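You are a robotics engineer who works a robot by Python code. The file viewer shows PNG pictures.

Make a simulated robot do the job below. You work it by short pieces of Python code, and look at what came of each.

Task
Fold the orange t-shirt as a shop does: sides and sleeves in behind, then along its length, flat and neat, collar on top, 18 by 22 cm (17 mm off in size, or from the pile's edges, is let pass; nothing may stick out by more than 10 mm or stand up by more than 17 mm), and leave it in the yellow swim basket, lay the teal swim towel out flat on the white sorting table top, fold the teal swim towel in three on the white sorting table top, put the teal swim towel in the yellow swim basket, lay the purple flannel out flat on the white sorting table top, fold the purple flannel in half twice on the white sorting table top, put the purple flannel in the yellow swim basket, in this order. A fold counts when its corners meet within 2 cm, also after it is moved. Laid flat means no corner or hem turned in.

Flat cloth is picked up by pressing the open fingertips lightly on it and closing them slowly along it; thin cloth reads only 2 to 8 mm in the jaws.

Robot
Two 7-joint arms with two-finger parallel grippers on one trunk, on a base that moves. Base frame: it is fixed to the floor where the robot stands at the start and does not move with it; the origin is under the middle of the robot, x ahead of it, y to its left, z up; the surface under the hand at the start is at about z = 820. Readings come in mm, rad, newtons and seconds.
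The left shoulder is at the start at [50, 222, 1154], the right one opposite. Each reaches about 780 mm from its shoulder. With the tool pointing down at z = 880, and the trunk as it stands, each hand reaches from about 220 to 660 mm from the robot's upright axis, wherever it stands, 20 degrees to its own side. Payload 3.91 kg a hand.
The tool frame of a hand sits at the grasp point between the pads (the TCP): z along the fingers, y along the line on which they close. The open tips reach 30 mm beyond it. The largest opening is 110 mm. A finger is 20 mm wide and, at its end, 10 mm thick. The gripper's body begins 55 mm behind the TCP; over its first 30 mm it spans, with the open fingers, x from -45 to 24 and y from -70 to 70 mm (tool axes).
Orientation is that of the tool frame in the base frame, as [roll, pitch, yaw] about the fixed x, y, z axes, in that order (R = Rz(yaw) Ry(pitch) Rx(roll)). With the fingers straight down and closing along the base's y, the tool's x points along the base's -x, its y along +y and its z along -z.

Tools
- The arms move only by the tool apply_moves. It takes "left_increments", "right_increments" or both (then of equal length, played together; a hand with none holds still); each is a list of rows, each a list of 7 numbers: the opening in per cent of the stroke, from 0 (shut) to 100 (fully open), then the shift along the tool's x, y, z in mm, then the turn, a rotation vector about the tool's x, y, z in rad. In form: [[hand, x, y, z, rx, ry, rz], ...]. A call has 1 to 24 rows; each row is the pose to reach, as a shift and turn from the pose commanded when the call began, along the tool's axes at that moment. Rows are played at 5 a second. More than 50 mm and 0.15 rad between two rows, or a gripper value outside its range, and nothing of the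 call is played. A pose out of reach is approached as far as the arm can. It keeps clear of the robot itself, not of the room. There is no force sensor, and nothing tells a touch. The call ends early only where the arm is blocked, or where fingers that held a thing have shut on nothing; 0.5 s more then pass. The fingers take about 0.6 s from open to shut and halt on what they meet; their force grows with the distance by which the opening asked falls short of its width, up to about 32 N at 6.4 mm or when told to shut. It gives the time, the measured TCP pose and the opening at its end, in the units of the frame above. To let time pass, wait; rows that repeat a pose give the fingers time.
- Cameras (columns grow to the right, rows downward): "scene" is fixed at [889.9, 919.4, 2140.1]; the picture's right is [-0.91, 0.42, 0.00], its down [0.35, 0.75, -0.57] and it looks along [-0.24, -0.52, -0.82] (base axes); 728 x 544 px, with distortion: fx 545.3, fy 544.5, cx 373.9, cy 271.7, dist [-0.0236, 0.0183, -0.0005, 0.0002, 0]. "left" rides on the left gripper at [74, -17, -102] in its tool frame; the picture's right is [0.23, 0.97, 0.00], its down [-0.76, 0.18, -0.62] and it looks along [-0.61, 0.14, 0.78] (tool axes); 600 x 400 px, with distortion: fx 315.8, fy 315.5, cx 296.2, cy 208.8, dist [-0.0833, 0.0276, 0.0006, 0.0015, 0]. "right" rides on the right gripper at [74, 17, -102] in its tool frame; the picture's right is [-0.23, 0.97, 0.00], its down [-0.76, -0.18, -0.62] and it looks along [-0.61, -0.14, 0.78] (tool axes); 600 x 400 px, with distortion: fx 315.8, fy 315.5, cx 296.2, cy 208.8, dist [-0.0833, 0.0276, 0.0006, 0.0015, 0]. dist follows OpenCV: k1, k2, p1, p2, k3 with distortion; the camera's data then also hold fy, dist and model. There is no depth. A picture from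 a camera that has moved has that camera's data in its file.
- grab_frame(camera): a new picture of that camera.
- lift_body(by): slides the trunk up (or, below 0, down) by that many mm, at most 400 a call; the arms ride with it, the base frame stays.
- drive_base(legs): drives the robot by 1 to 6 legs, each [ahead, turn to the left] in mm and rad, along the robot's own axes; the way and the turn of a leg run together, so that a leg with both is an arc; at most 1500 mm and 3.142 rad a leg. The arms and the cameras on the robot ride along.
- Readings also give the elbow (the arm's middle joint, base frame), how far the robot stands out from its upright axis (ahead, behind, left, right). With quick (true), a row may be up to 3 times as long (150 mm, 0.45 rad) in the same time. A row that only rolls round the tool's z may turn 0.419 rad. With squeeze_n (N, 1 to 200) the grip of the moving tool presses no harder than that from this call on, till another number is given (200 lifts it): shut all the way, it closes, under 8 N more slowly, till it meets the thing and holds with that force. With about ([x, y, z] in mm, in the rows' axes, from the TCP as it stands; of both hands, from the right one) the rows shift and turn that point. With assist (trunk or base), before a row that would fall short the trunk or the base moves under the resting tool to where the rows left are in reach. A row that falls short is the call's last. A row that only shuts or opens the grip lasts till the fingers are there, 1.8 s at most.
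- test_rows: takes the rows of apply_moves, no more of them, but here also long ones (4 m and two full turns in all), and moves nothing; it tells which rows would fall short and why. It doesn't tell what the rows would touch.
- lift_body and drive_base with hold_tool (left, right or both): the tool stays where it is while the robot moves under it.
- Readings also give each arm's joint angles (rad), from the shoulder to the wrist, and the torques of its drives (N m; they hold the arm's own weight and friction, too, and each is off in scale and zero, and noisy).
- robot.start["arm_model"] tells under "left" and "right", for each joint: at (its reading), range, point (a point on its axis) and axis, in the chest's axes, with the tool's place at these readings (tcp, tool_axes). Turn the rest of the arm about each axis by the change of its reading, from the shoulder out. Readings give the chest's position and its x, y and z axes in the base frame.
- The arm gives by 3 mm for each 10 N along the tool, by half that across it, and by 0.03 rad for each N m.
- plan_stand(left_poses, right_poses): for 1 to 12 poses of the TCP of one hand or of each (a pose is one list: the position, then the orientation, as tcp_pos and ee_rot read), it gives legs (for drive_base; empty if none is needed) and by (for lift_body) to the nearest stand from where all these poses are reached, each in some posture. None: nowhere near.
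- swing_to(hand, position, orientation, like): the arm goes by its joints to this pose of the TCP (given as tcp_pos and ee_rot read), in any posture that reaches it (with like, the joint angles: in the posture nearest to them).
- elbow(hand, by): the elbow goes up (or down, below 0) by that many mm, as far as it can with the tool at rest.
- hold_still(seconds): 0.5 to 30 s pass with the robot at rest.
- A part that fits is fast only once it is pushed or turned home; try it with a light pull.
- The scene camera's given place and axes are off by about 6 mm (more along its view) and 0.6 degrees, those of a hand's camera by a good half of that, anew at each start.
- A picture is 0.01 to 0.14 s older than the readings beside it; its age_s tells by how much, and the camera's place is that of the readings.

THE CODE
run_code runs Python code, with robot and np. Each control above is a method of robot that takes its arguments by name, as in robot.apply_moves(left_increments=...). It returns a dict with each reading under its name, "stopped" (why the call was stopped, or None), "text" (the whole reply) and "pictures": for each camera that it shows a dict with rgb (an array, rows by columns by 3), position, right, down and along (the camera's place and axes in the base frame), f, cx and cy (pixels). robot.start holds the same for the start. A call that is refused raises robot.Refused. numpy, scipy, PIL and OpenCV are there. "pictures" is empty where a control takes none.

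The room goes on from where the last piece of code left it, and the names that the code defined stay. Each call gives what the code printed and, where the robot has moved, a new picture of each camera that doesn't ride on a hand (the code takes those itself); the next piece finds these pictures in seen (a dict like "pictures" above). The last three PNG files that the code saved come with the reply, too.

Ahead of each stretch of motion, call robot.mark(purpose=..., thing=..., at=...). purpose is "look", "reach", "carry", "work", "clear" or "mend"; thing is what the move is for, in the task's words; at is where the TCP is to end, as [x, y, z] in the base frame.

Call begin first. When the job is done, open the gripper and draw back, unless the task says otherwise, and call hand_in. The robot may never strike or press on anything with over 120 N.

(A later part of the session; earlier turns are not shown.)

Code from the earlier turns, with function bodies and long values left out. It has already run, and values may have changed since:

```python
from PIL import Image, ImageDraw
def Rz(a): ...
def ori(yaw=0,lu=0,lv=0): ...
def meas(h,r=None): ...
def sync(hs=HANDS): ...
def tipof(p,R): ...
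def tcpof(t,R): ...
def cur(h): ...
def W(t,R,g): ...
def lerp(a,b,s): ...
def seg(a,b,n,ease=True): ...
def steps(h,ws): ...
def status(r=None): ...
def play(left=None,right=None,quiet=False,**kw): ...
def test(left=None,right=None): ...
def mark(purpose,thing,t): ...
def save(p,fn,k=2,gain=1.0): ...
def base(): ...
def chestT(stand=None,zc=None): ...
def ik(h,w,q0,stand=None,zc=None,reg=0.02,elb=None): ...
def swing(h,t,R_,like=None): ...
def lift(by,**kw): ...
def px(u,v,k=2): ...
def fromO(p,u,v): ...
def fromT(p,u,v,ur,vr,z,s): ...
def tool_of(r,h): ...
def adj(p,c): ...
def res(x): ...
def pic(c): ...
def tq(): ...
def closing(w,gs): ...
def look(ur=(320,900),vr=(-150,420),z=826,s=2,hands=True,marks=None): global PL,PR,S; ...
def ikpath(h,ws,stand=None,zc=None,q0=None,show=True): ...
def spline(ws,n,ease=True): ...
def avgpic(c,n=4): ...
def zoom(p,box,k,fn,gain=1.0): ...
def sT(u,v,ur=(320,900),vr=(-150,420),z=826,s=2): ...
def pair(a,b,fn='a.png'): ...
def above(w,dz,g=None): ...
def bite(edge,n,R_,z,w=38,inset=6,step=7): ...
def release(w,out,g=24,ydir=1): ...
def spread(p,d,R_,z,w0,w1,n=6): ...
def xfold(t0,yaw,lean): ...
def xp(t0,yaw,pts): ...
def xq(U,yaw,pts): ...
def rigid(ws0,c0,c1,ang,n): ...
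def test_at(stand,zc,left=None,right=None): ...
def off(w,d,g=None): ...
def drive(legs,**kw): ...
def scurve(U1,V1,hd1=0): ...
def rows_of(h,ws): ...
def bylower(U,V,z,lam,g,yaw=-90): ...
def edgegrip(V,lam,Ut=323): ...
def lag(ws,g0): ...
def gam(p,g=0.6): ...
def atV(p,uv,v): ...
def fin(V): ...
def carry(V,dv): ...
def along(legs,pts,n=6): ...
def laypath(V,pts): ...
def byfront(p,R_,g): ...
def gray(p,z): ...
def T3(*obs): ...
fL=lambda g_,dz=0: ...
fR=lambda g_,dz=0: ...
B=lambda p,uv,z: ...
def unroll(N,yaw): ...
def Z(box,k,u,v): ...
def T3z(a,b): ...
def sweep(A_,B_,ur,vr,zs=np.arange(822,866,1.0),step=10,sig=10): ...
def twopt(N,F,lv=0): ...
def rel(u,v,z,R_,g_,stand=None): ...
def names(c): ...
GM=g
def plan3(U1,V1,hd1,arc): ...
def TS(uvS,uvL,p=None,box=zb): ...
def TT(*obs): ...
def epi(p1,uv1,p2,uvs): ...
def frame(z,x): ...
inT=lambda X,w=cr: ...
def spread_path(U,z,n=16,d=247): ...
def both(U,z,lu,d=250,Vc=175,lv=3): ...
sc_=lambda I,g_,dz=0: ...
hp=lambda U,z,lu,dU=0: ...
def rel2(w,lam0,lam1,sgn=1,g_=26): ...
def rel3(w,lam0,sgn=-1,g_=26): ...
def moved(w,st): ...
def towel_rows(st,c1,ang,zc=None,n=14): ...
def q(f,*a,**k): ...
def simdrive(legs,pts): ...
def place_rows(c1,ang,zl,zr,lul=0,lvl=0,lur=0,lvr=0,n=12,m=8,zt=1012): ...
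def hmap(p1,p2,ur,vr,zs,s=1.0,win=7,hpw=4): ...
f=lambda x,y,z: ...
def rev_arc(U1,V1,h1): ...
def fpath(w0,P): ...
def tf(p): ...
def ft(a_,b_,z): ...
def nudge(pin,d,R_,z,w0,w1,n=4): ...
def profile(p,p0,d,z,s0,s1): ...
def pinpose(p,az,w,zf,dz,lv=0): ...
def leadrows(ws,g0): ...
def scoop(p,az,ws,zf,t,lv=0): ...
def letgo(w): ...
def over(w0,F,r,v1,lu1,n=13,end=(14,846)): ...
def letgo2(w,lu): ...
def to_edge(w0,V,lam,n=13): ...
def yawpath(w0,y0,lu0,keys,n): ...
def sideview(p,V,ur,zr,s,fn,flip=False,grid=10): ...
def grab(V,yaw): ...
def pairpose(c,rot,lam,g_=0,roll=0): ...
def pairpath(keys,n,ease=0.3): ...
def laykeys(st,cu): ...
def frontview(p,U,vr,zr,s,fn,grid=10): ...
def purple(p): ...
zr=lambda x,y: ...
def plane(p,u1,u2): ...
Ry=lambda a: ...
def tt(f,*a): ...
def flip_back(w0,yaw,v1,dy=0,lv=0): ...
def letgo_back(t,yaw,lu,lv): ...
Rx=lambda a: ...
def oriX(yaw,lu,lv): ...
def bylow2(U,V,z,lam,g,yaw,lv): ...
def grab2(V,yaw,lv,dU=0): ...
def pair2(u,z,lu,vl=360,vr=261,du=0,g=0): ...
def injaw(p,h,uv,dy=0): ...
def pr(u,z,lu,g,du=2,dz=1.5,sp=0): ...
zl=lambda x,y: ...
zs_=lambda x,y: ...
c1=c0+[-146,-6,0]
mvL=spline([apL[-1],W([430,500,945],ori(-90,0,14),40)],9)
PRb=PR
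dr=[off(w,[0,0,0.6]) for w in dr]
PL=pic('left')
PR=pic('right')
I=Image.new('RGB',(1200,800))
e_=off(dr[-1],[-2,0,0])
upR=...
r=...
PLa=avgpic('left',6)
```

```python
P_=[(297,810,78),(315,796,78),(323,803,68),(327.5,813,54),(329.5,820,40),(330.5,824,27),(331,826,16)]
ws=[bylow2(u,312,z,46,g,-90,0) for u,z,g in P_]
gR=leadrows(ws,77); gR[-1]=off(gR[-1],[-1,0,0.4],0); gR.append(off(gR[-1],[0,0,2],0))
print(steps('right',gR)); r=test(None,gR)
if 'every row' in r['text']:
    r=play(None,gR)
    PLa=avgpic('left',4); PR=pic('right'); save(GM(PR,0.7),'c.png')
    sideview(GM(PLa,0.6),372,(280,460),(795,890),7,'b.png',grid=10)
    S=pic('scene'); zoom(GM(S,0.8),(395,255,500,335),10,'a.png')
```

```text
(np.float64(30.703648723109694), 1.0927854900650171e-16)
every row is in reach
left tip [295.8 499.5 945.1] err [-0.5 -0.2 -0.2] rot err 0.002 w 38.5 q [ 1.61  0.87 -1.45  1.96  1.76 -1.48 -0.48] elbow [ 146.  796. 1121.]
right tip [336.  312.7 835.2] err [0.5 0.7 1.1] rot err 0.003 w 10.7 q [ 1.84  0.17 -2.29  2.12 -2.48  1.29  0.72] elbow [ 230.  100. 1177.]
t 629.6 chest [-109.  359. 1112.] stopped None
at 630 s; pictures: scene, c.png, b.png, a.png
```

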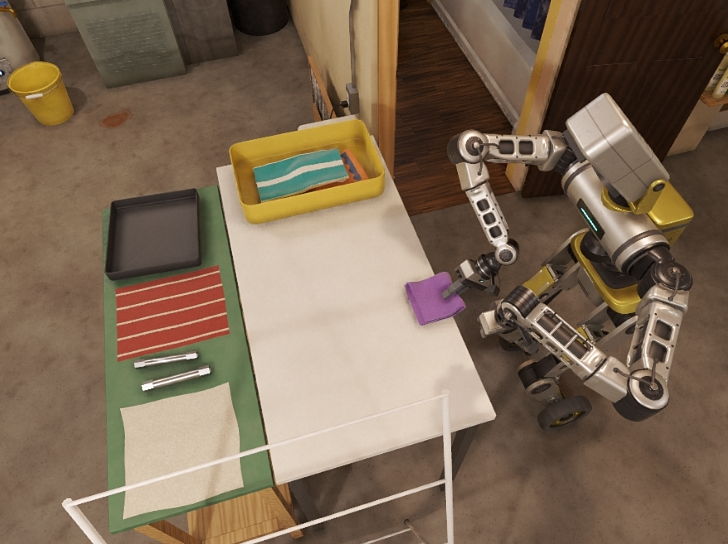

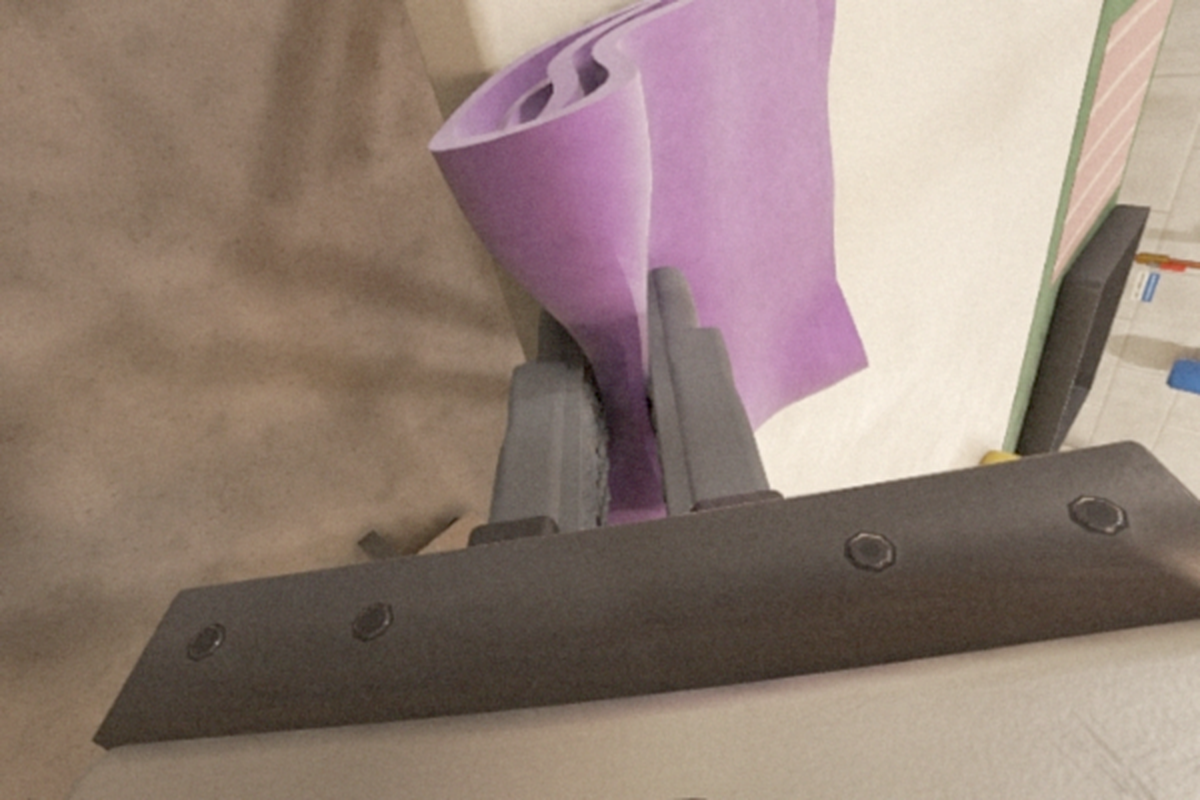

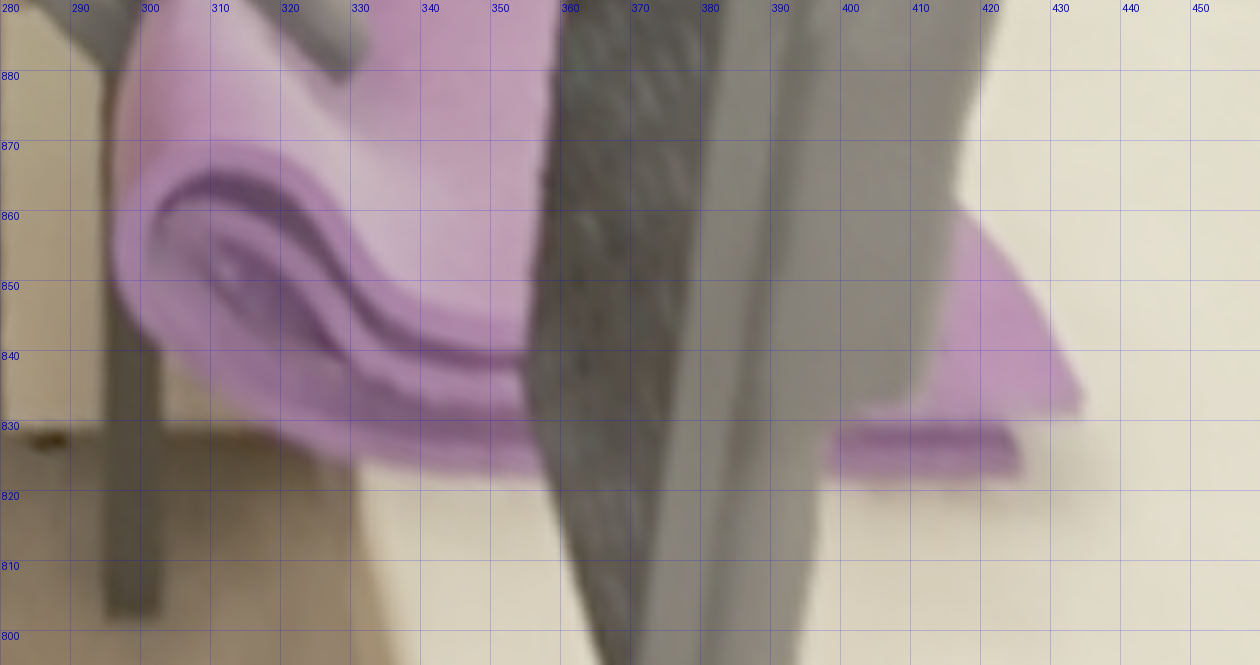

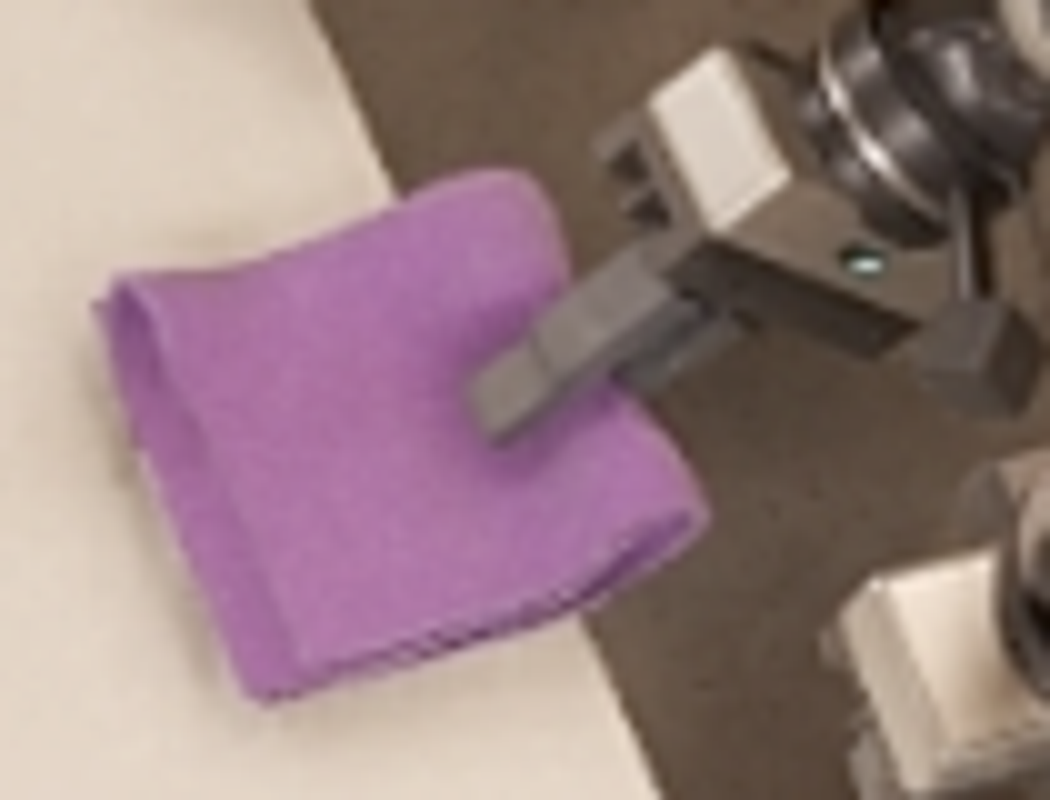

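```python
b=cur('right'); a=cur('left')
ks=[W([352,310,890],ori(-90,-45),0),W([392,265,990],ori(-90,-43),0),W([420,110,1048],ori(-90,-42),0),W([436,-110,1055],ori(-90,-42),0),W([440,-268,1050],ori(-90,-42),0)]
cR=spline([b]+ks,22); cL=[a]*4+spline([a,W([232,500,965],ori(-90,0,10),40)],8)
print(steps('right',cR),steps('left',cL)); r=test(cL,cR)
_=ikpath('right',cR[3::6])
print(tt(test_at,(150,356,0),1112,None,[rel(470,-300,1000,ori(-90,-40),0,stand=(150,356,0)),W([697,-268,1050],ori(-90,-42),0),W([705,-272,940],ori(-90,-42),0),W([660,-272,868],ori(-90,-42),0),W([620,-272,905],ori(-90,-42),30)]))
```

```text
(np.float64(44.692991224898236), 0.00990092896296031) (np.float64(10.433436978011127), 0.01060516471015655)
every row is in reach
   right [365. 303. 924.] [ 2.06  0.31 -2.17  2.13 -2.21  1.19  0.46] 0.0 [ 200.   61. 1238.]
   right [ 416.  141. 1044.] [ 2.32  0.9  -2.13  2.04 -1.84  1.08 -0.37] 0.0 [  93.  -86. 1238.]
   right [ 436. -101. 1055.] [ 2.33  1.34 -2.12  1.61 -1.59  1.05 -1.29] 0.0 [   9. -149. 1162.]
   right [ 440. -268. 1050.] [ 2.12  1.26 -2.    0.89 -1.21  1.07 -2.02] 0.0 [  39. -141. 1162.]
every row is in reach
at 630 s; pictures: scene
```

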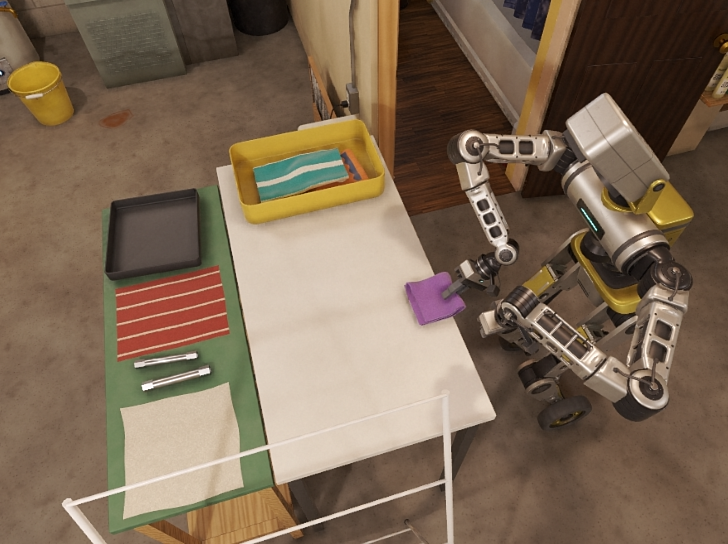

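```python
mark('carry','purple flannel',[660,-272,868])
r=play(None,cR[:7])
S=pic('scene'); PR=pic('right'); save(GM(PR,0.7),'c.png')
zoom(GM(S,0.8),(385,215,510,320),9,'a.png')
```

```text
left tip [295.9 499.7 945. ] err [-0.4  0.1 -0.3] rot err 0.002 w 38.5 q [ 1.61  0.87 -1.45  1.96  1.76 -1.48 -0.48] elbow [ 146.  796. 1121.]
right tip [ 396.7  254.5 1000.3] err [0.5 0.9 1. ] rot err 0.004 w 10.4 q [ 2.26  0.52 -2.16  2.08 -1.96  1.07  0.11] elbow [ 155.    5. 1273.]
t 631.6 chest [-109.  359. 1112.] stopped None
at 632 s; pictures: scene, c.png, a.png
```

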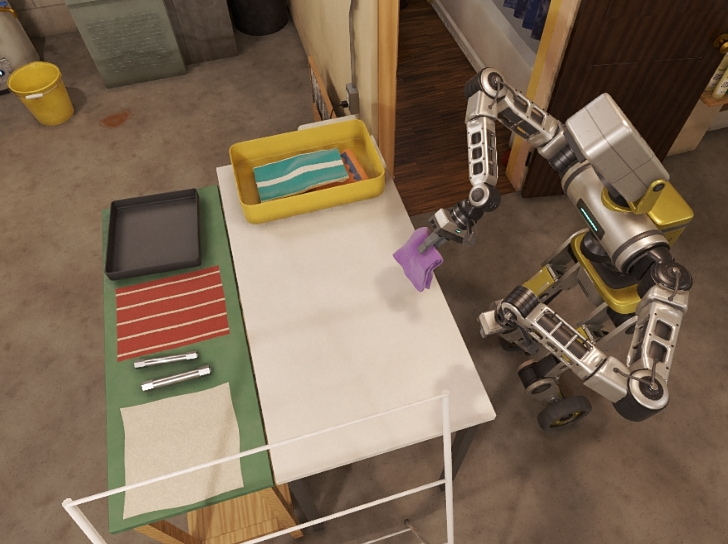

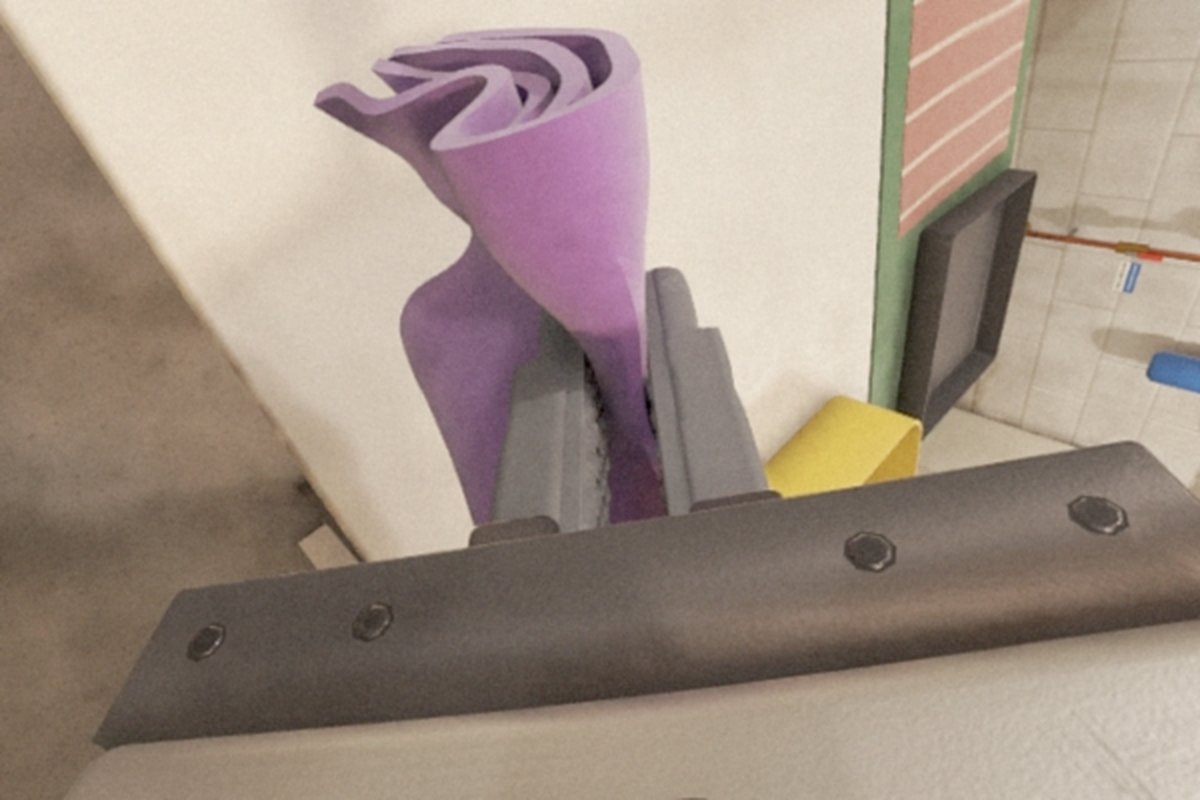

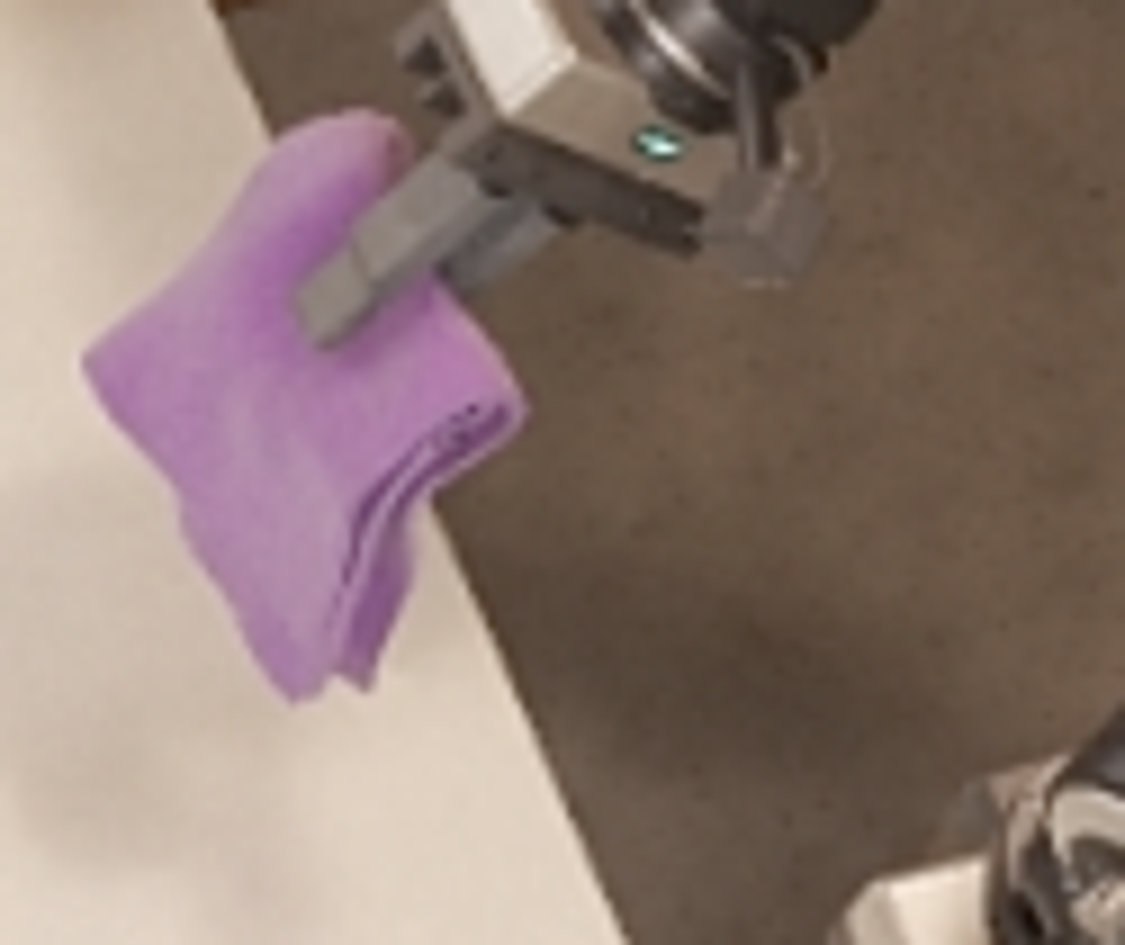

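```python
b=cur('right'); a=cur('left')
cR=spline([b,W([420,120,1045],ori(-90,-42),0),W([445,-100,1055],ori(-90,-42),0),W([458,-250,1050],ori(-90,-42),0)],17)
cL=spline([a,W([232,500,965],ori(-90,0,10),40)],8)
print(steps('right',cR)); r=test(cL,cR)
if 'every row' in r['text']:
    r=play(cL,cR)
    if r['right_gripper_width']>8:
        r=drive([[262,0]]); status()
        look(ur=(380,860),vr=(-440,-80),z=850,s=2.2); zoom(GM(S,0.9),(215,90,400,235),7,'a.png')
```

```text
(np.float64(38.71238298652763), 0.003459776094464532)
every row is in reach
left tip [232.2 500.2 965. ] err [ 0.2  0.2 -0. ] rot err 0.005 w 38.5 q [ 1.68  0.92 -1.42  2.2   1.8  -1.55 -0.27] elbow [ 134.  807. 1135.]
right tip [ 458.5 -249.6 1049.7] err [ 0.5  0.4 -0.3] rot err 0.004 w 10.4 q [ 2.12  1.21 -2.05  0.91 -1.19  1.03 -1.96] elbow [  49. -136. 1168.]
t 638.6 chest [-109.  359. 1112.] stopped None
base [ 1.524e+02  3.592e+02 -1.000e-01] None
left tip [496.5 499.6 964.2] err [0. 0. 0.] rot err 0.0 w 38.5 q [ 1.68  0.92 -1.42  2.2   1.8  -1.55 -0.27] elbow [ 398.  806. 1135.]
right tip [ 721.7 -250.3 1048.2] err [0. 0. 0.] rot err 0.0 w 10.4 q [ 2.12  1.21 -2.05  0.91 -1.19  1.03 -1.96] elbow [ 312. -136. 1168.]
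t 640.4 chest [ 155.  359. 1112.] stopped None
at 641 s; pictures: scene, b.png, c.png, a.png
```

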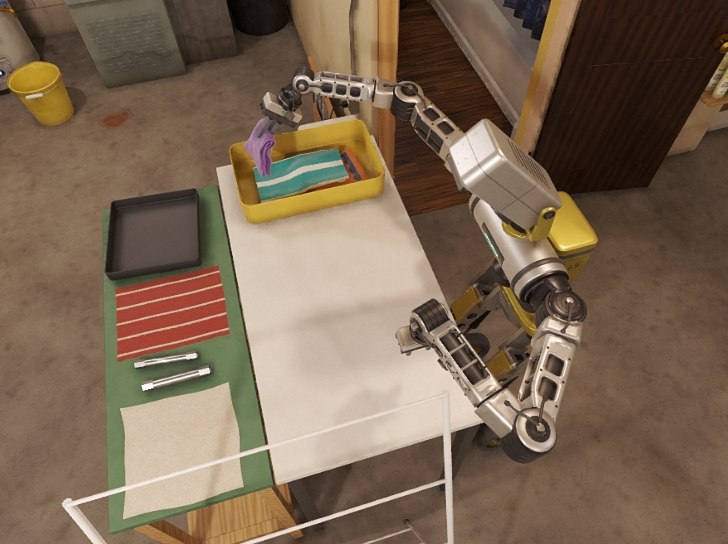

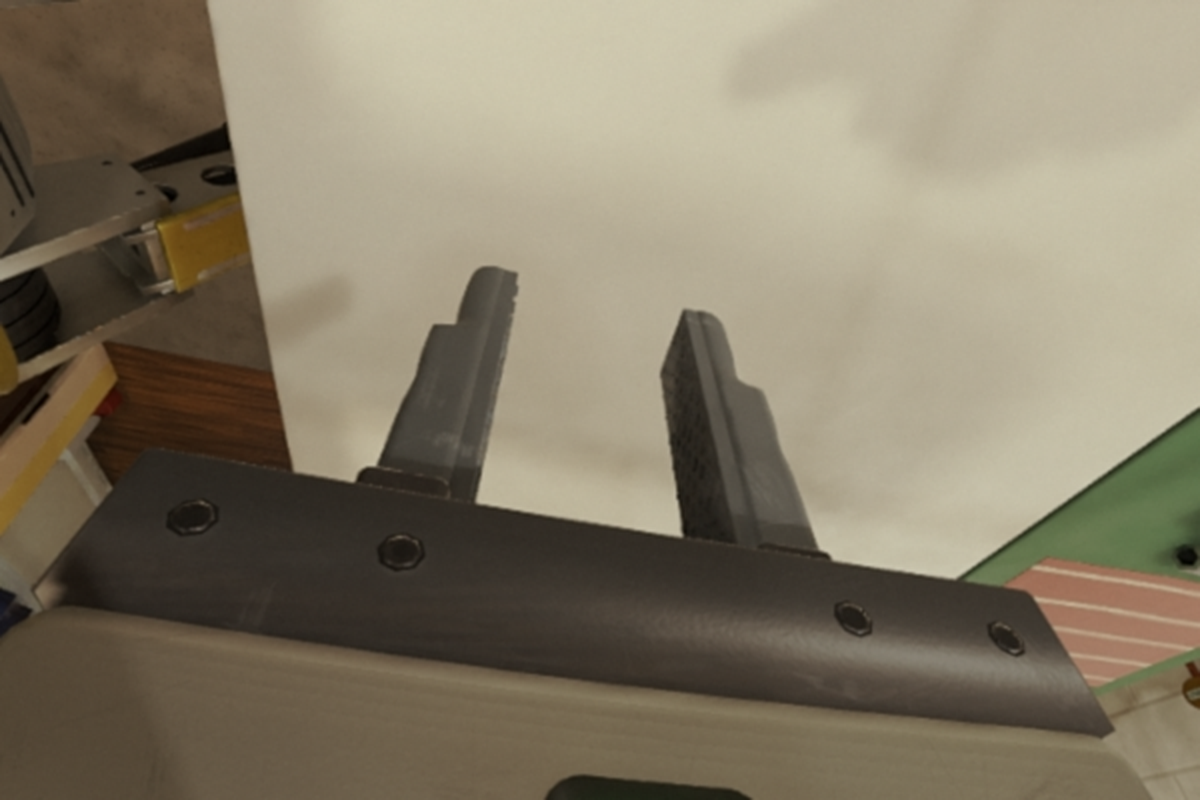

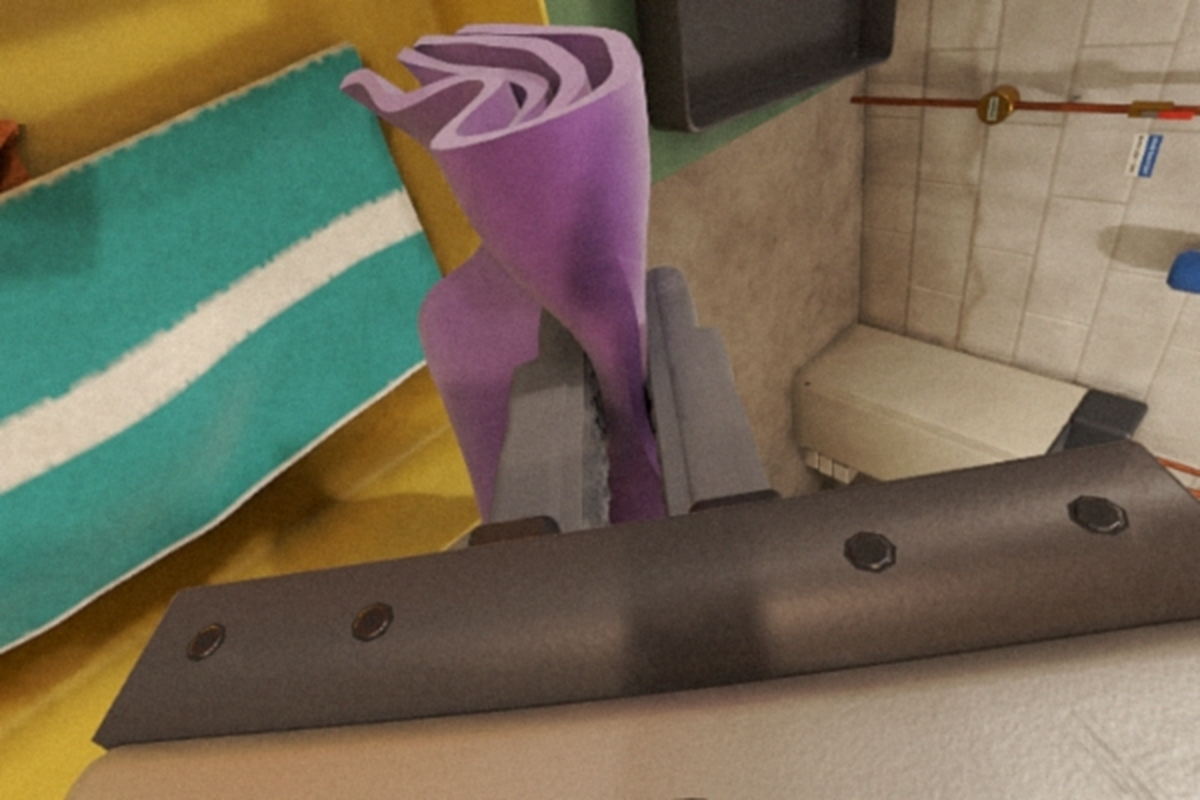

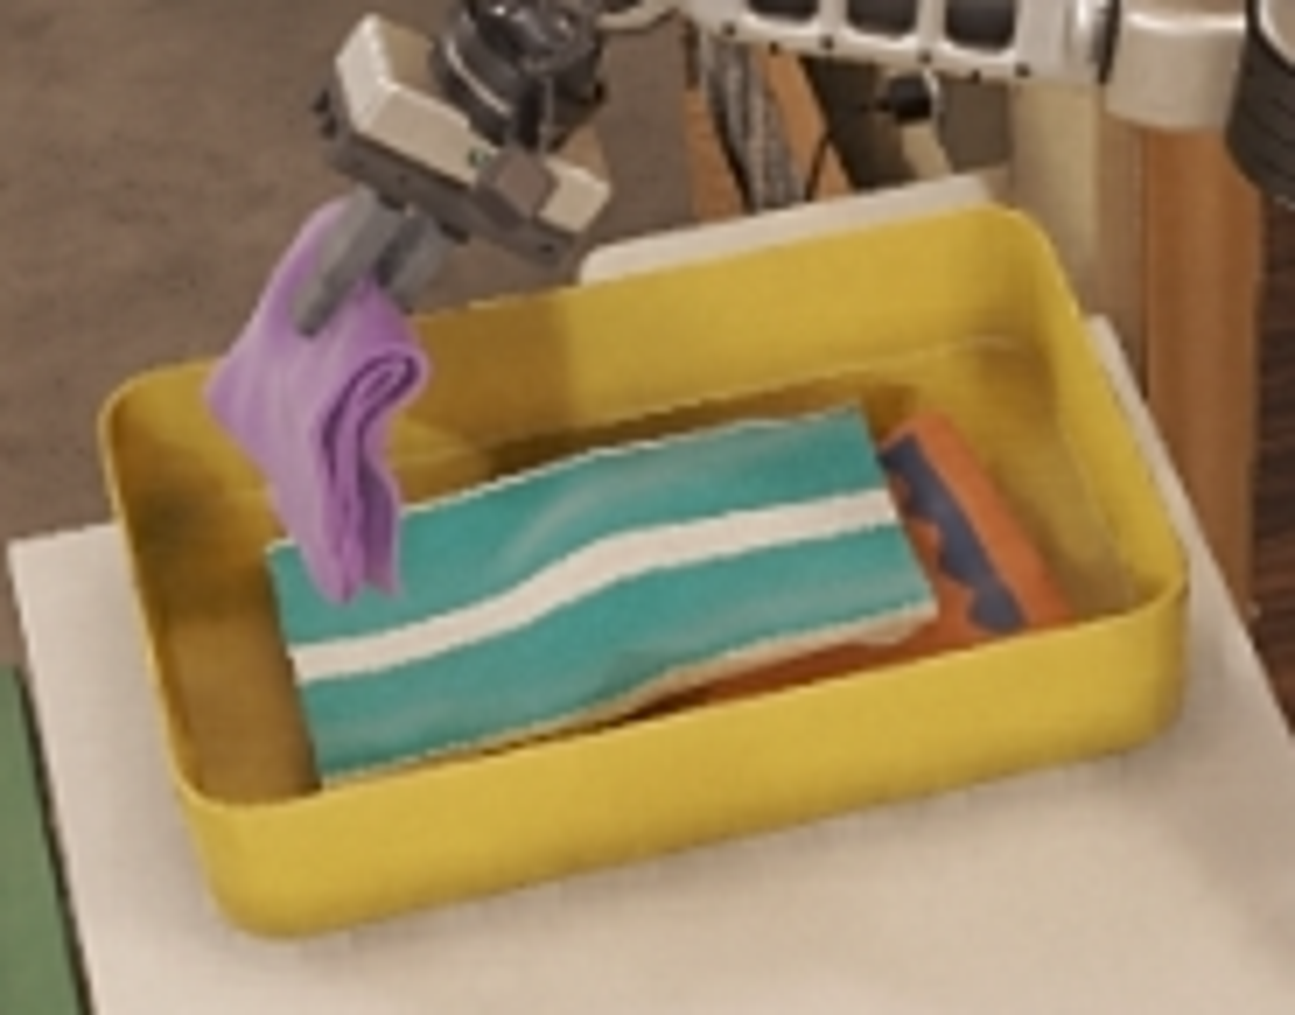

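```python
Sa=avgpic('scene',5); PRa=avgpic('right',4)
zoom(GM(Sa,0.8),(235,110,290,185),14,'a.png'); zoom(GM(PRa,0.7),(160,0,340,280),4,'c.png')
t=cur('right')[0]; print('tip',t)
zs_=lambda x,y:(2*(215+x/7),2*(90+y/7))
X=T3((PRa,(345,87)),(Sa,zs_(398,595))); print('L1 corner',X,X[0]-t)
X=T3((PRa,(402,56)),(Sa,zs_(368,590))); print('L2 corner',X,X[0]-t)
X=T3((PRa,(458,30)),(Sa,zs_(345,603))); print('top corner',X,X[0]-t)
for z in (940,950,960,970): print(z,B(PRa,(421,315),z)-t,B(PRa,(482,245),z)-t,B(Sa,zs_(205,390),z)-t)
```

```text
tip [ 721.74975856 -250.33413377 1048.2366651 ]
L1 corner (array([ 715.2, -195. ,  945.9]), array([5.4, 5.4])) [  -6.54975856   55.33413377 -102.3366651 ]
L2 corner (array([ 728.5, -190.3,  959.2]), array([7.1, 7.1])) [  6.75024144  60.03413377 -89.0366651 ]
top corner (array([ 742.2, -186. ,  963.7]), array([11.5, 11.5])) [ 20.45024144  64.33413377 -84.5366651 ]
940 [  -6.84975856  -27.16586623 -108.2366651 ] [  27.45024144  -14.96586623 -108.2366651 ] [  47.15024144 -100.86586623 -108.2366651 ]
950 [-10.24975856 -22.46586623 -98.2366651 ] [ 22.35024144 -10.76586623 -98.2366651 ] [ 47.15024144 -89.36586623 -98.2366651 ]
960 [-13.64975856 -17.66586623 -88.2366651 ] [ 17.35024144  -6.56586623 -88.2366651 ] [ 47.05024144 -77.86586623 -88.2366651 ]
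970 [-17.14975856 -12.96586623 -78.2366651 ] [ 12.25024144  -2.46586623 -78.2366651 ] [ 46.95024144 -66.36586623 -78.2366651 ]
at 643 s; pictures: a.png, c.png
```

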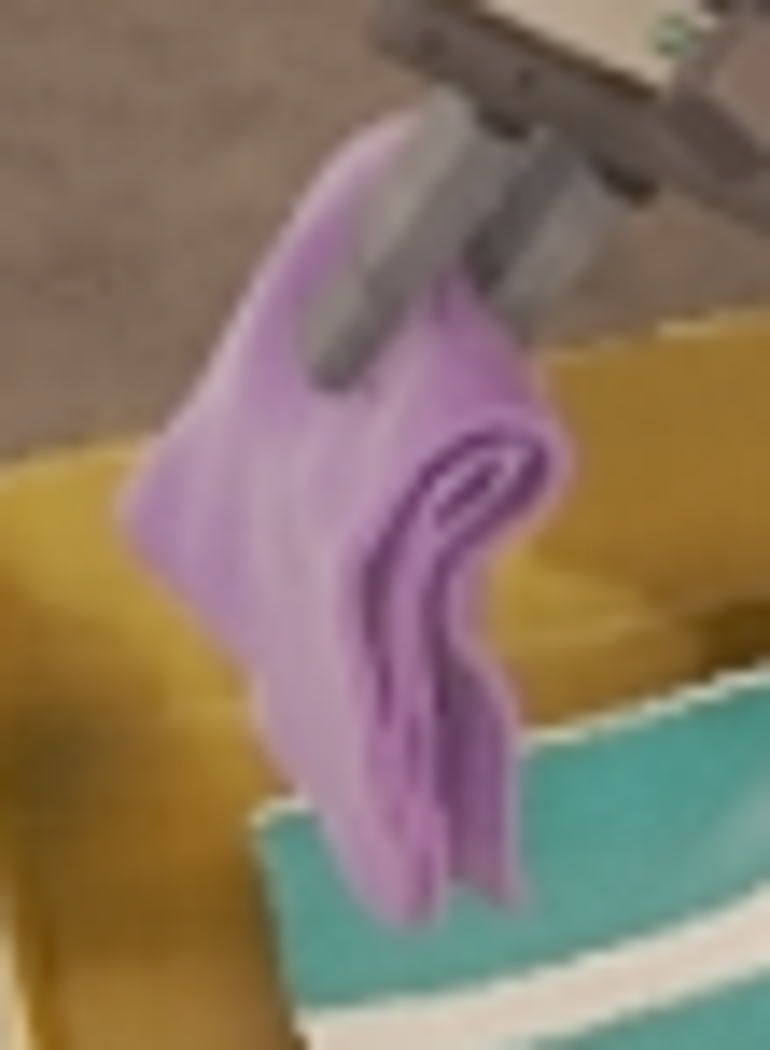

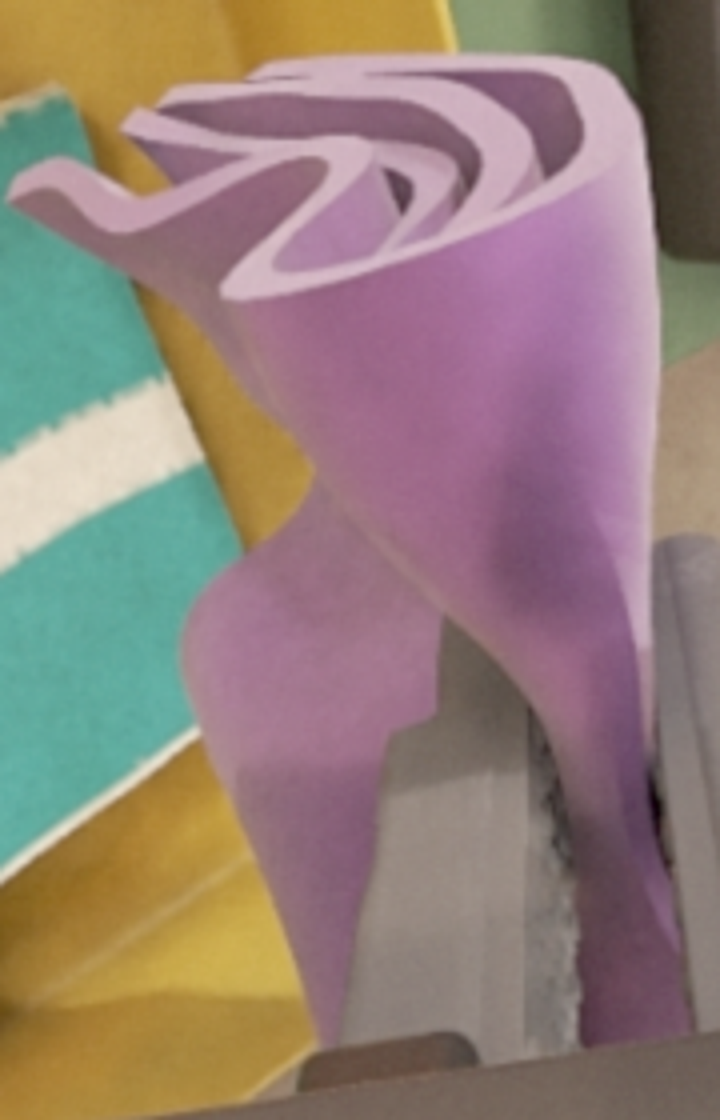

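```python
b=cur('right')
ks=[(745,-260,1000,-42),(753,-263,962,-42),(746,-263,942,-42),(726,-263,930,-42),(698,-263,913,-42),(670,-263,893,-42),(650,-263,880,-42)]
lay=spline([b]+[W([u,v,z],ori(-90,lu),0) for u,v,z,lu in ks],15)
for w in lay: print(w[0].round(),end=' ')
print(steps('right',lay)); r=test(None,lay)
if 'every row' in r['text']:
    r=play(None,lay)
    S=pic('scene'); PR=pic('right'); save(GM(PR,0.7),'c.png'); zoom(GM(S,0.9),(225,115,345,215),10,'a.png')
```

```text
[ 727. -252. 1040.] [ 732. -255. 1031.] [ 738. -257. 1019.] [ 744. -259. 1004.] [ 748. -261.  988.] [ 752. -263.  970.] [ 751. -263.  951.] [ 740. -263.  937.] [ 722. -263.  928.] [ 706. -263.  918.] [ 692. -263.  909.] [ 679. -263.  900.] [ 668. -263.  892.] [ 658. -263.  885.] [ 650. -263.  880.] (np.float64(19.915201714755785), 0.0018341832999256608)
every row is in reach
left tip [495.4 499.7 965. ] err [-1.1  0.   0.8] rot err 0.003 w 38.5 q [ 1.68  0.92 -1.42  2.2   1.8  -1.55 -0.27] elbow [ 398.  807. 1135.]
right tip [ 647.9 -263.4  881.3] err [-2.1 -0.4  1.3] rot err 0.007 w 10.4 q [ 1.73  1.51 -1.99  1.22 -1.12  0.66 -2.09] elbow [ 239. -160. 1110.]
t 647.2 chest [ 154.  359. 1112.] stopped None
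at 647 s; pictures: scene, c.png, a.png
```

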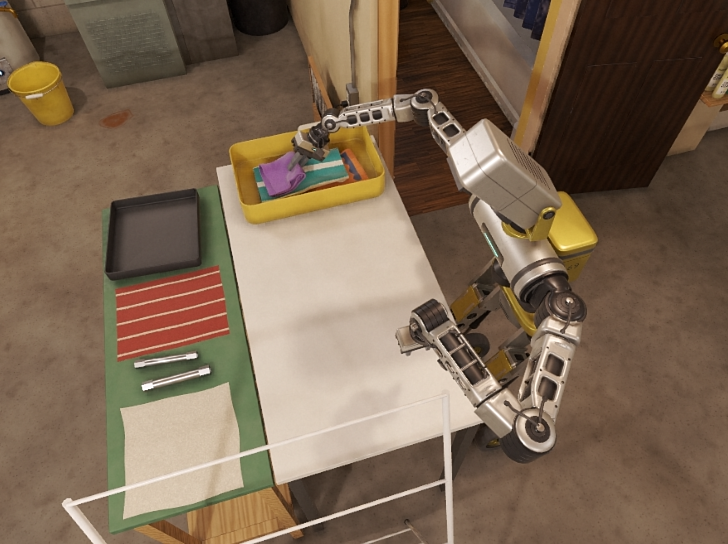

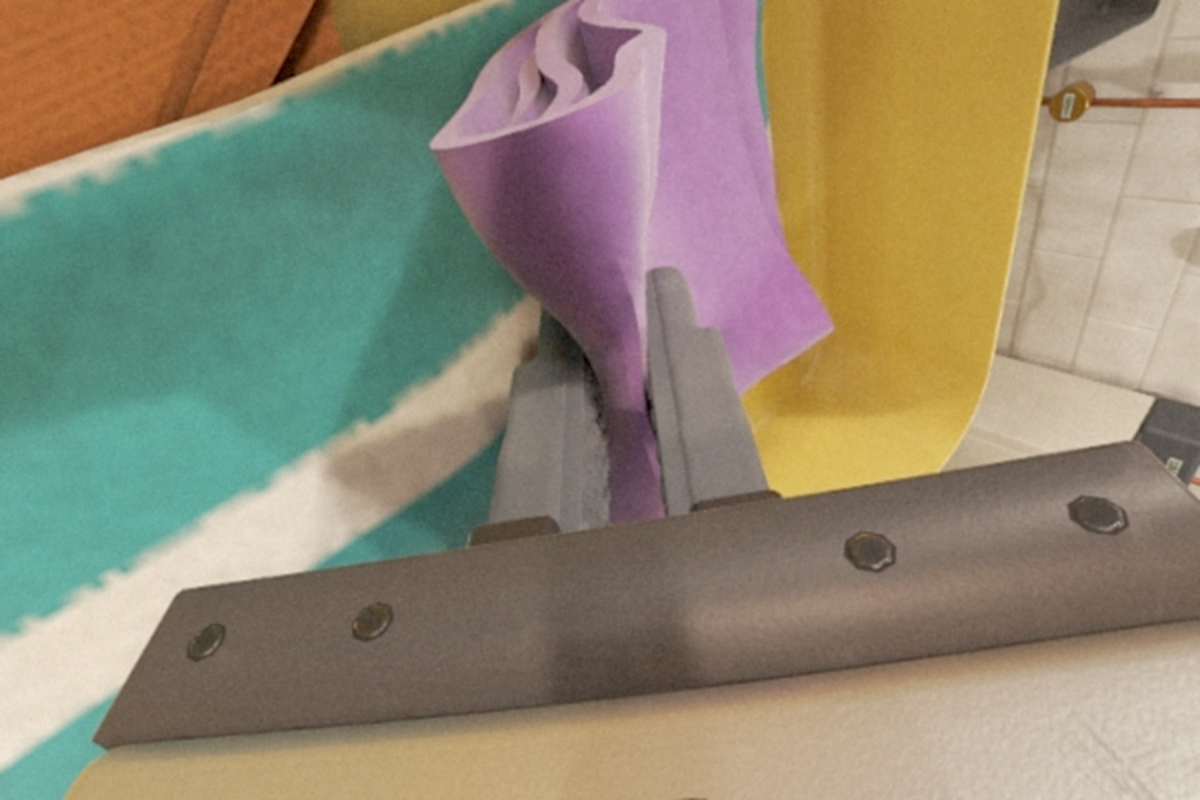

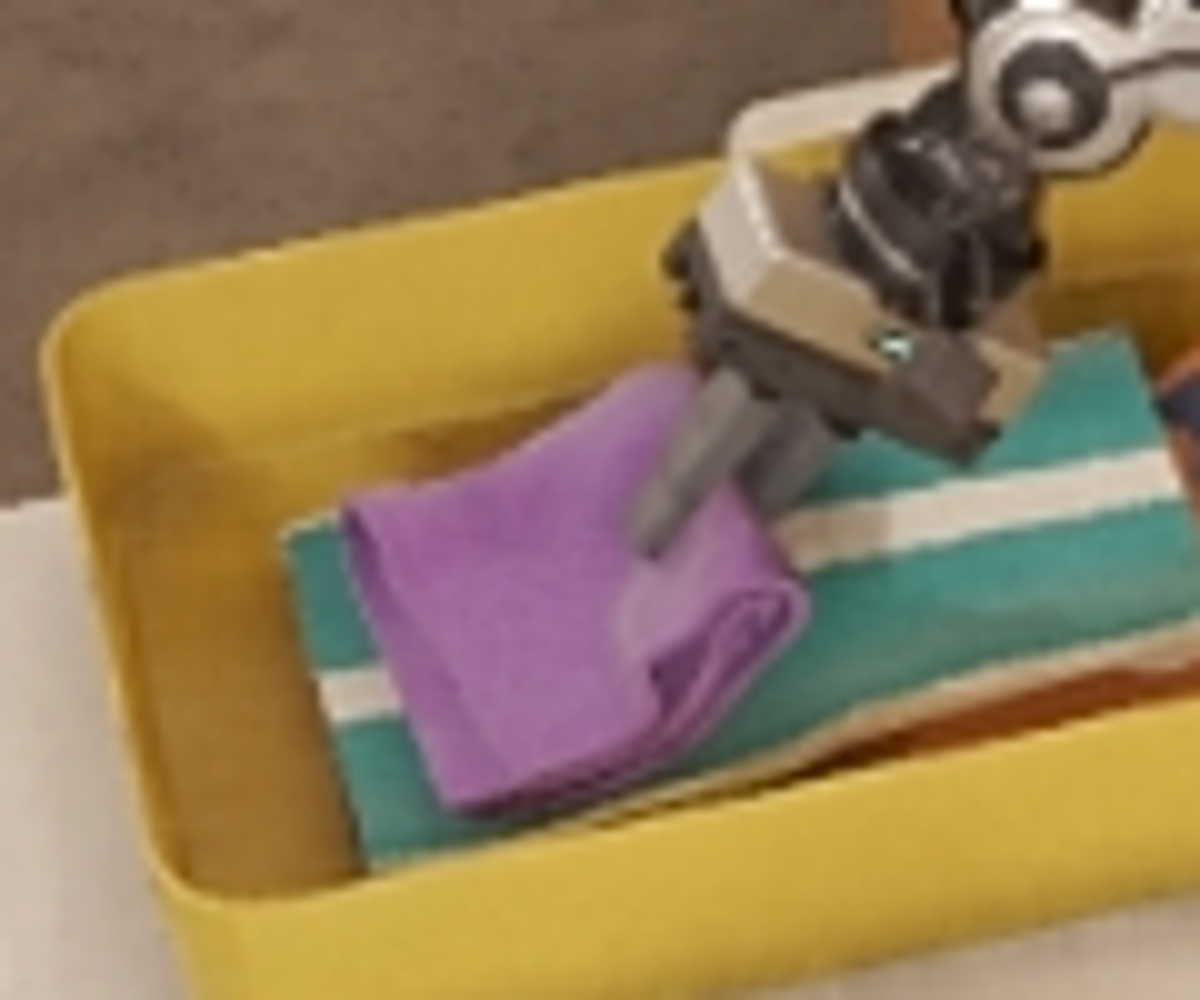

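```python
R42=ori(-90,-42); y_=R42[:,1]*np.sign(R42[2,1]); z_=R42[:,2]
t1=np.array([639,-263,869.])
dn=[W([644,-263,874],R42,0),W(t1,R42,0)]
lg=[W(t1+y_*4,R42,10.5),W(t1+y_*10,R42,20),W(t1+y_*12-z_*4+[-3,0,-1],R42,32),W(t1+y_*12-z_*10+[-14,0,-2],R42,34),W(t1+y_*12-z_*20+[-28,0,-2],R42,34),W(t1+y_*12-z_*38+[-38,0,0],R42,34)]
lg[0]=W(lg[0][0],R42,14)
lg+=spline([lg[-1],W([585,-250,945],ori(-90,-30),40),W([640,-235,975],ori(-90,-14),45)],6)
for w in lg: print(w[0].round(),w[2],end=' | ')
print(steps('right',dn+lg)); r=test(None,dn+lg)
if 'every row' in r['text']:
    r=play(None,dn,quiet=True)
    mark('clear','purple flannel',lg[-1][0])
    r=play(None,lg[:6])
    S=pic('scene'); PR=pic('right'); save(GM(PR,0.7),'c.png'); zoom(GM(S,0.9),(225,115,345,215),10,'a.png')
```

```text
[ 642. -263.  872.] 14.0 | [ 646. -263.  876.] 20.0 | [ 642. -263.  879.] 32.0 | [ 627. -263.  882.] 34.0 | [ 607. -263.  890.] 34.0 | [ 584. -263.  905.] 34.0 | [ 585. -259.  919.] 35.78113149656205 | [ 585. -253.  936.] 38.32570359402634 | [ 587. -247.  951.] 40.76028394267665 | [ 602. -242.  963.] 42.49150133275035 | [ 623. -238.  971.] 43.96711231174221 | [ 640. -235.  975.] 45.0 | (np.float64(26.87737795477004), 0.10090623563630075)
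every row is in reach
left tip [495.3 499.7 965.1] err [-1.2  0.   0.9] rot err 0.001 w 38.5 q [ 1.68  0.92 -1.42  2.2   1.81 -1.55 -0.27] elbow [ 398.  806. 1134.]
right tip [ 582.4 -263.7  906. ] err [-2.1 -0.7  0.8] rot err 0.007 w 35.1 q [ 1.83  1.77 -1.9   1.46 -1.33  0.8  -2.  ] elbow [ 167. -159. 1094.]
t 650.2 chest [ 154.  359. 1110.] stopped None
at 650 s; pictures: scene, c.png, a.png
```

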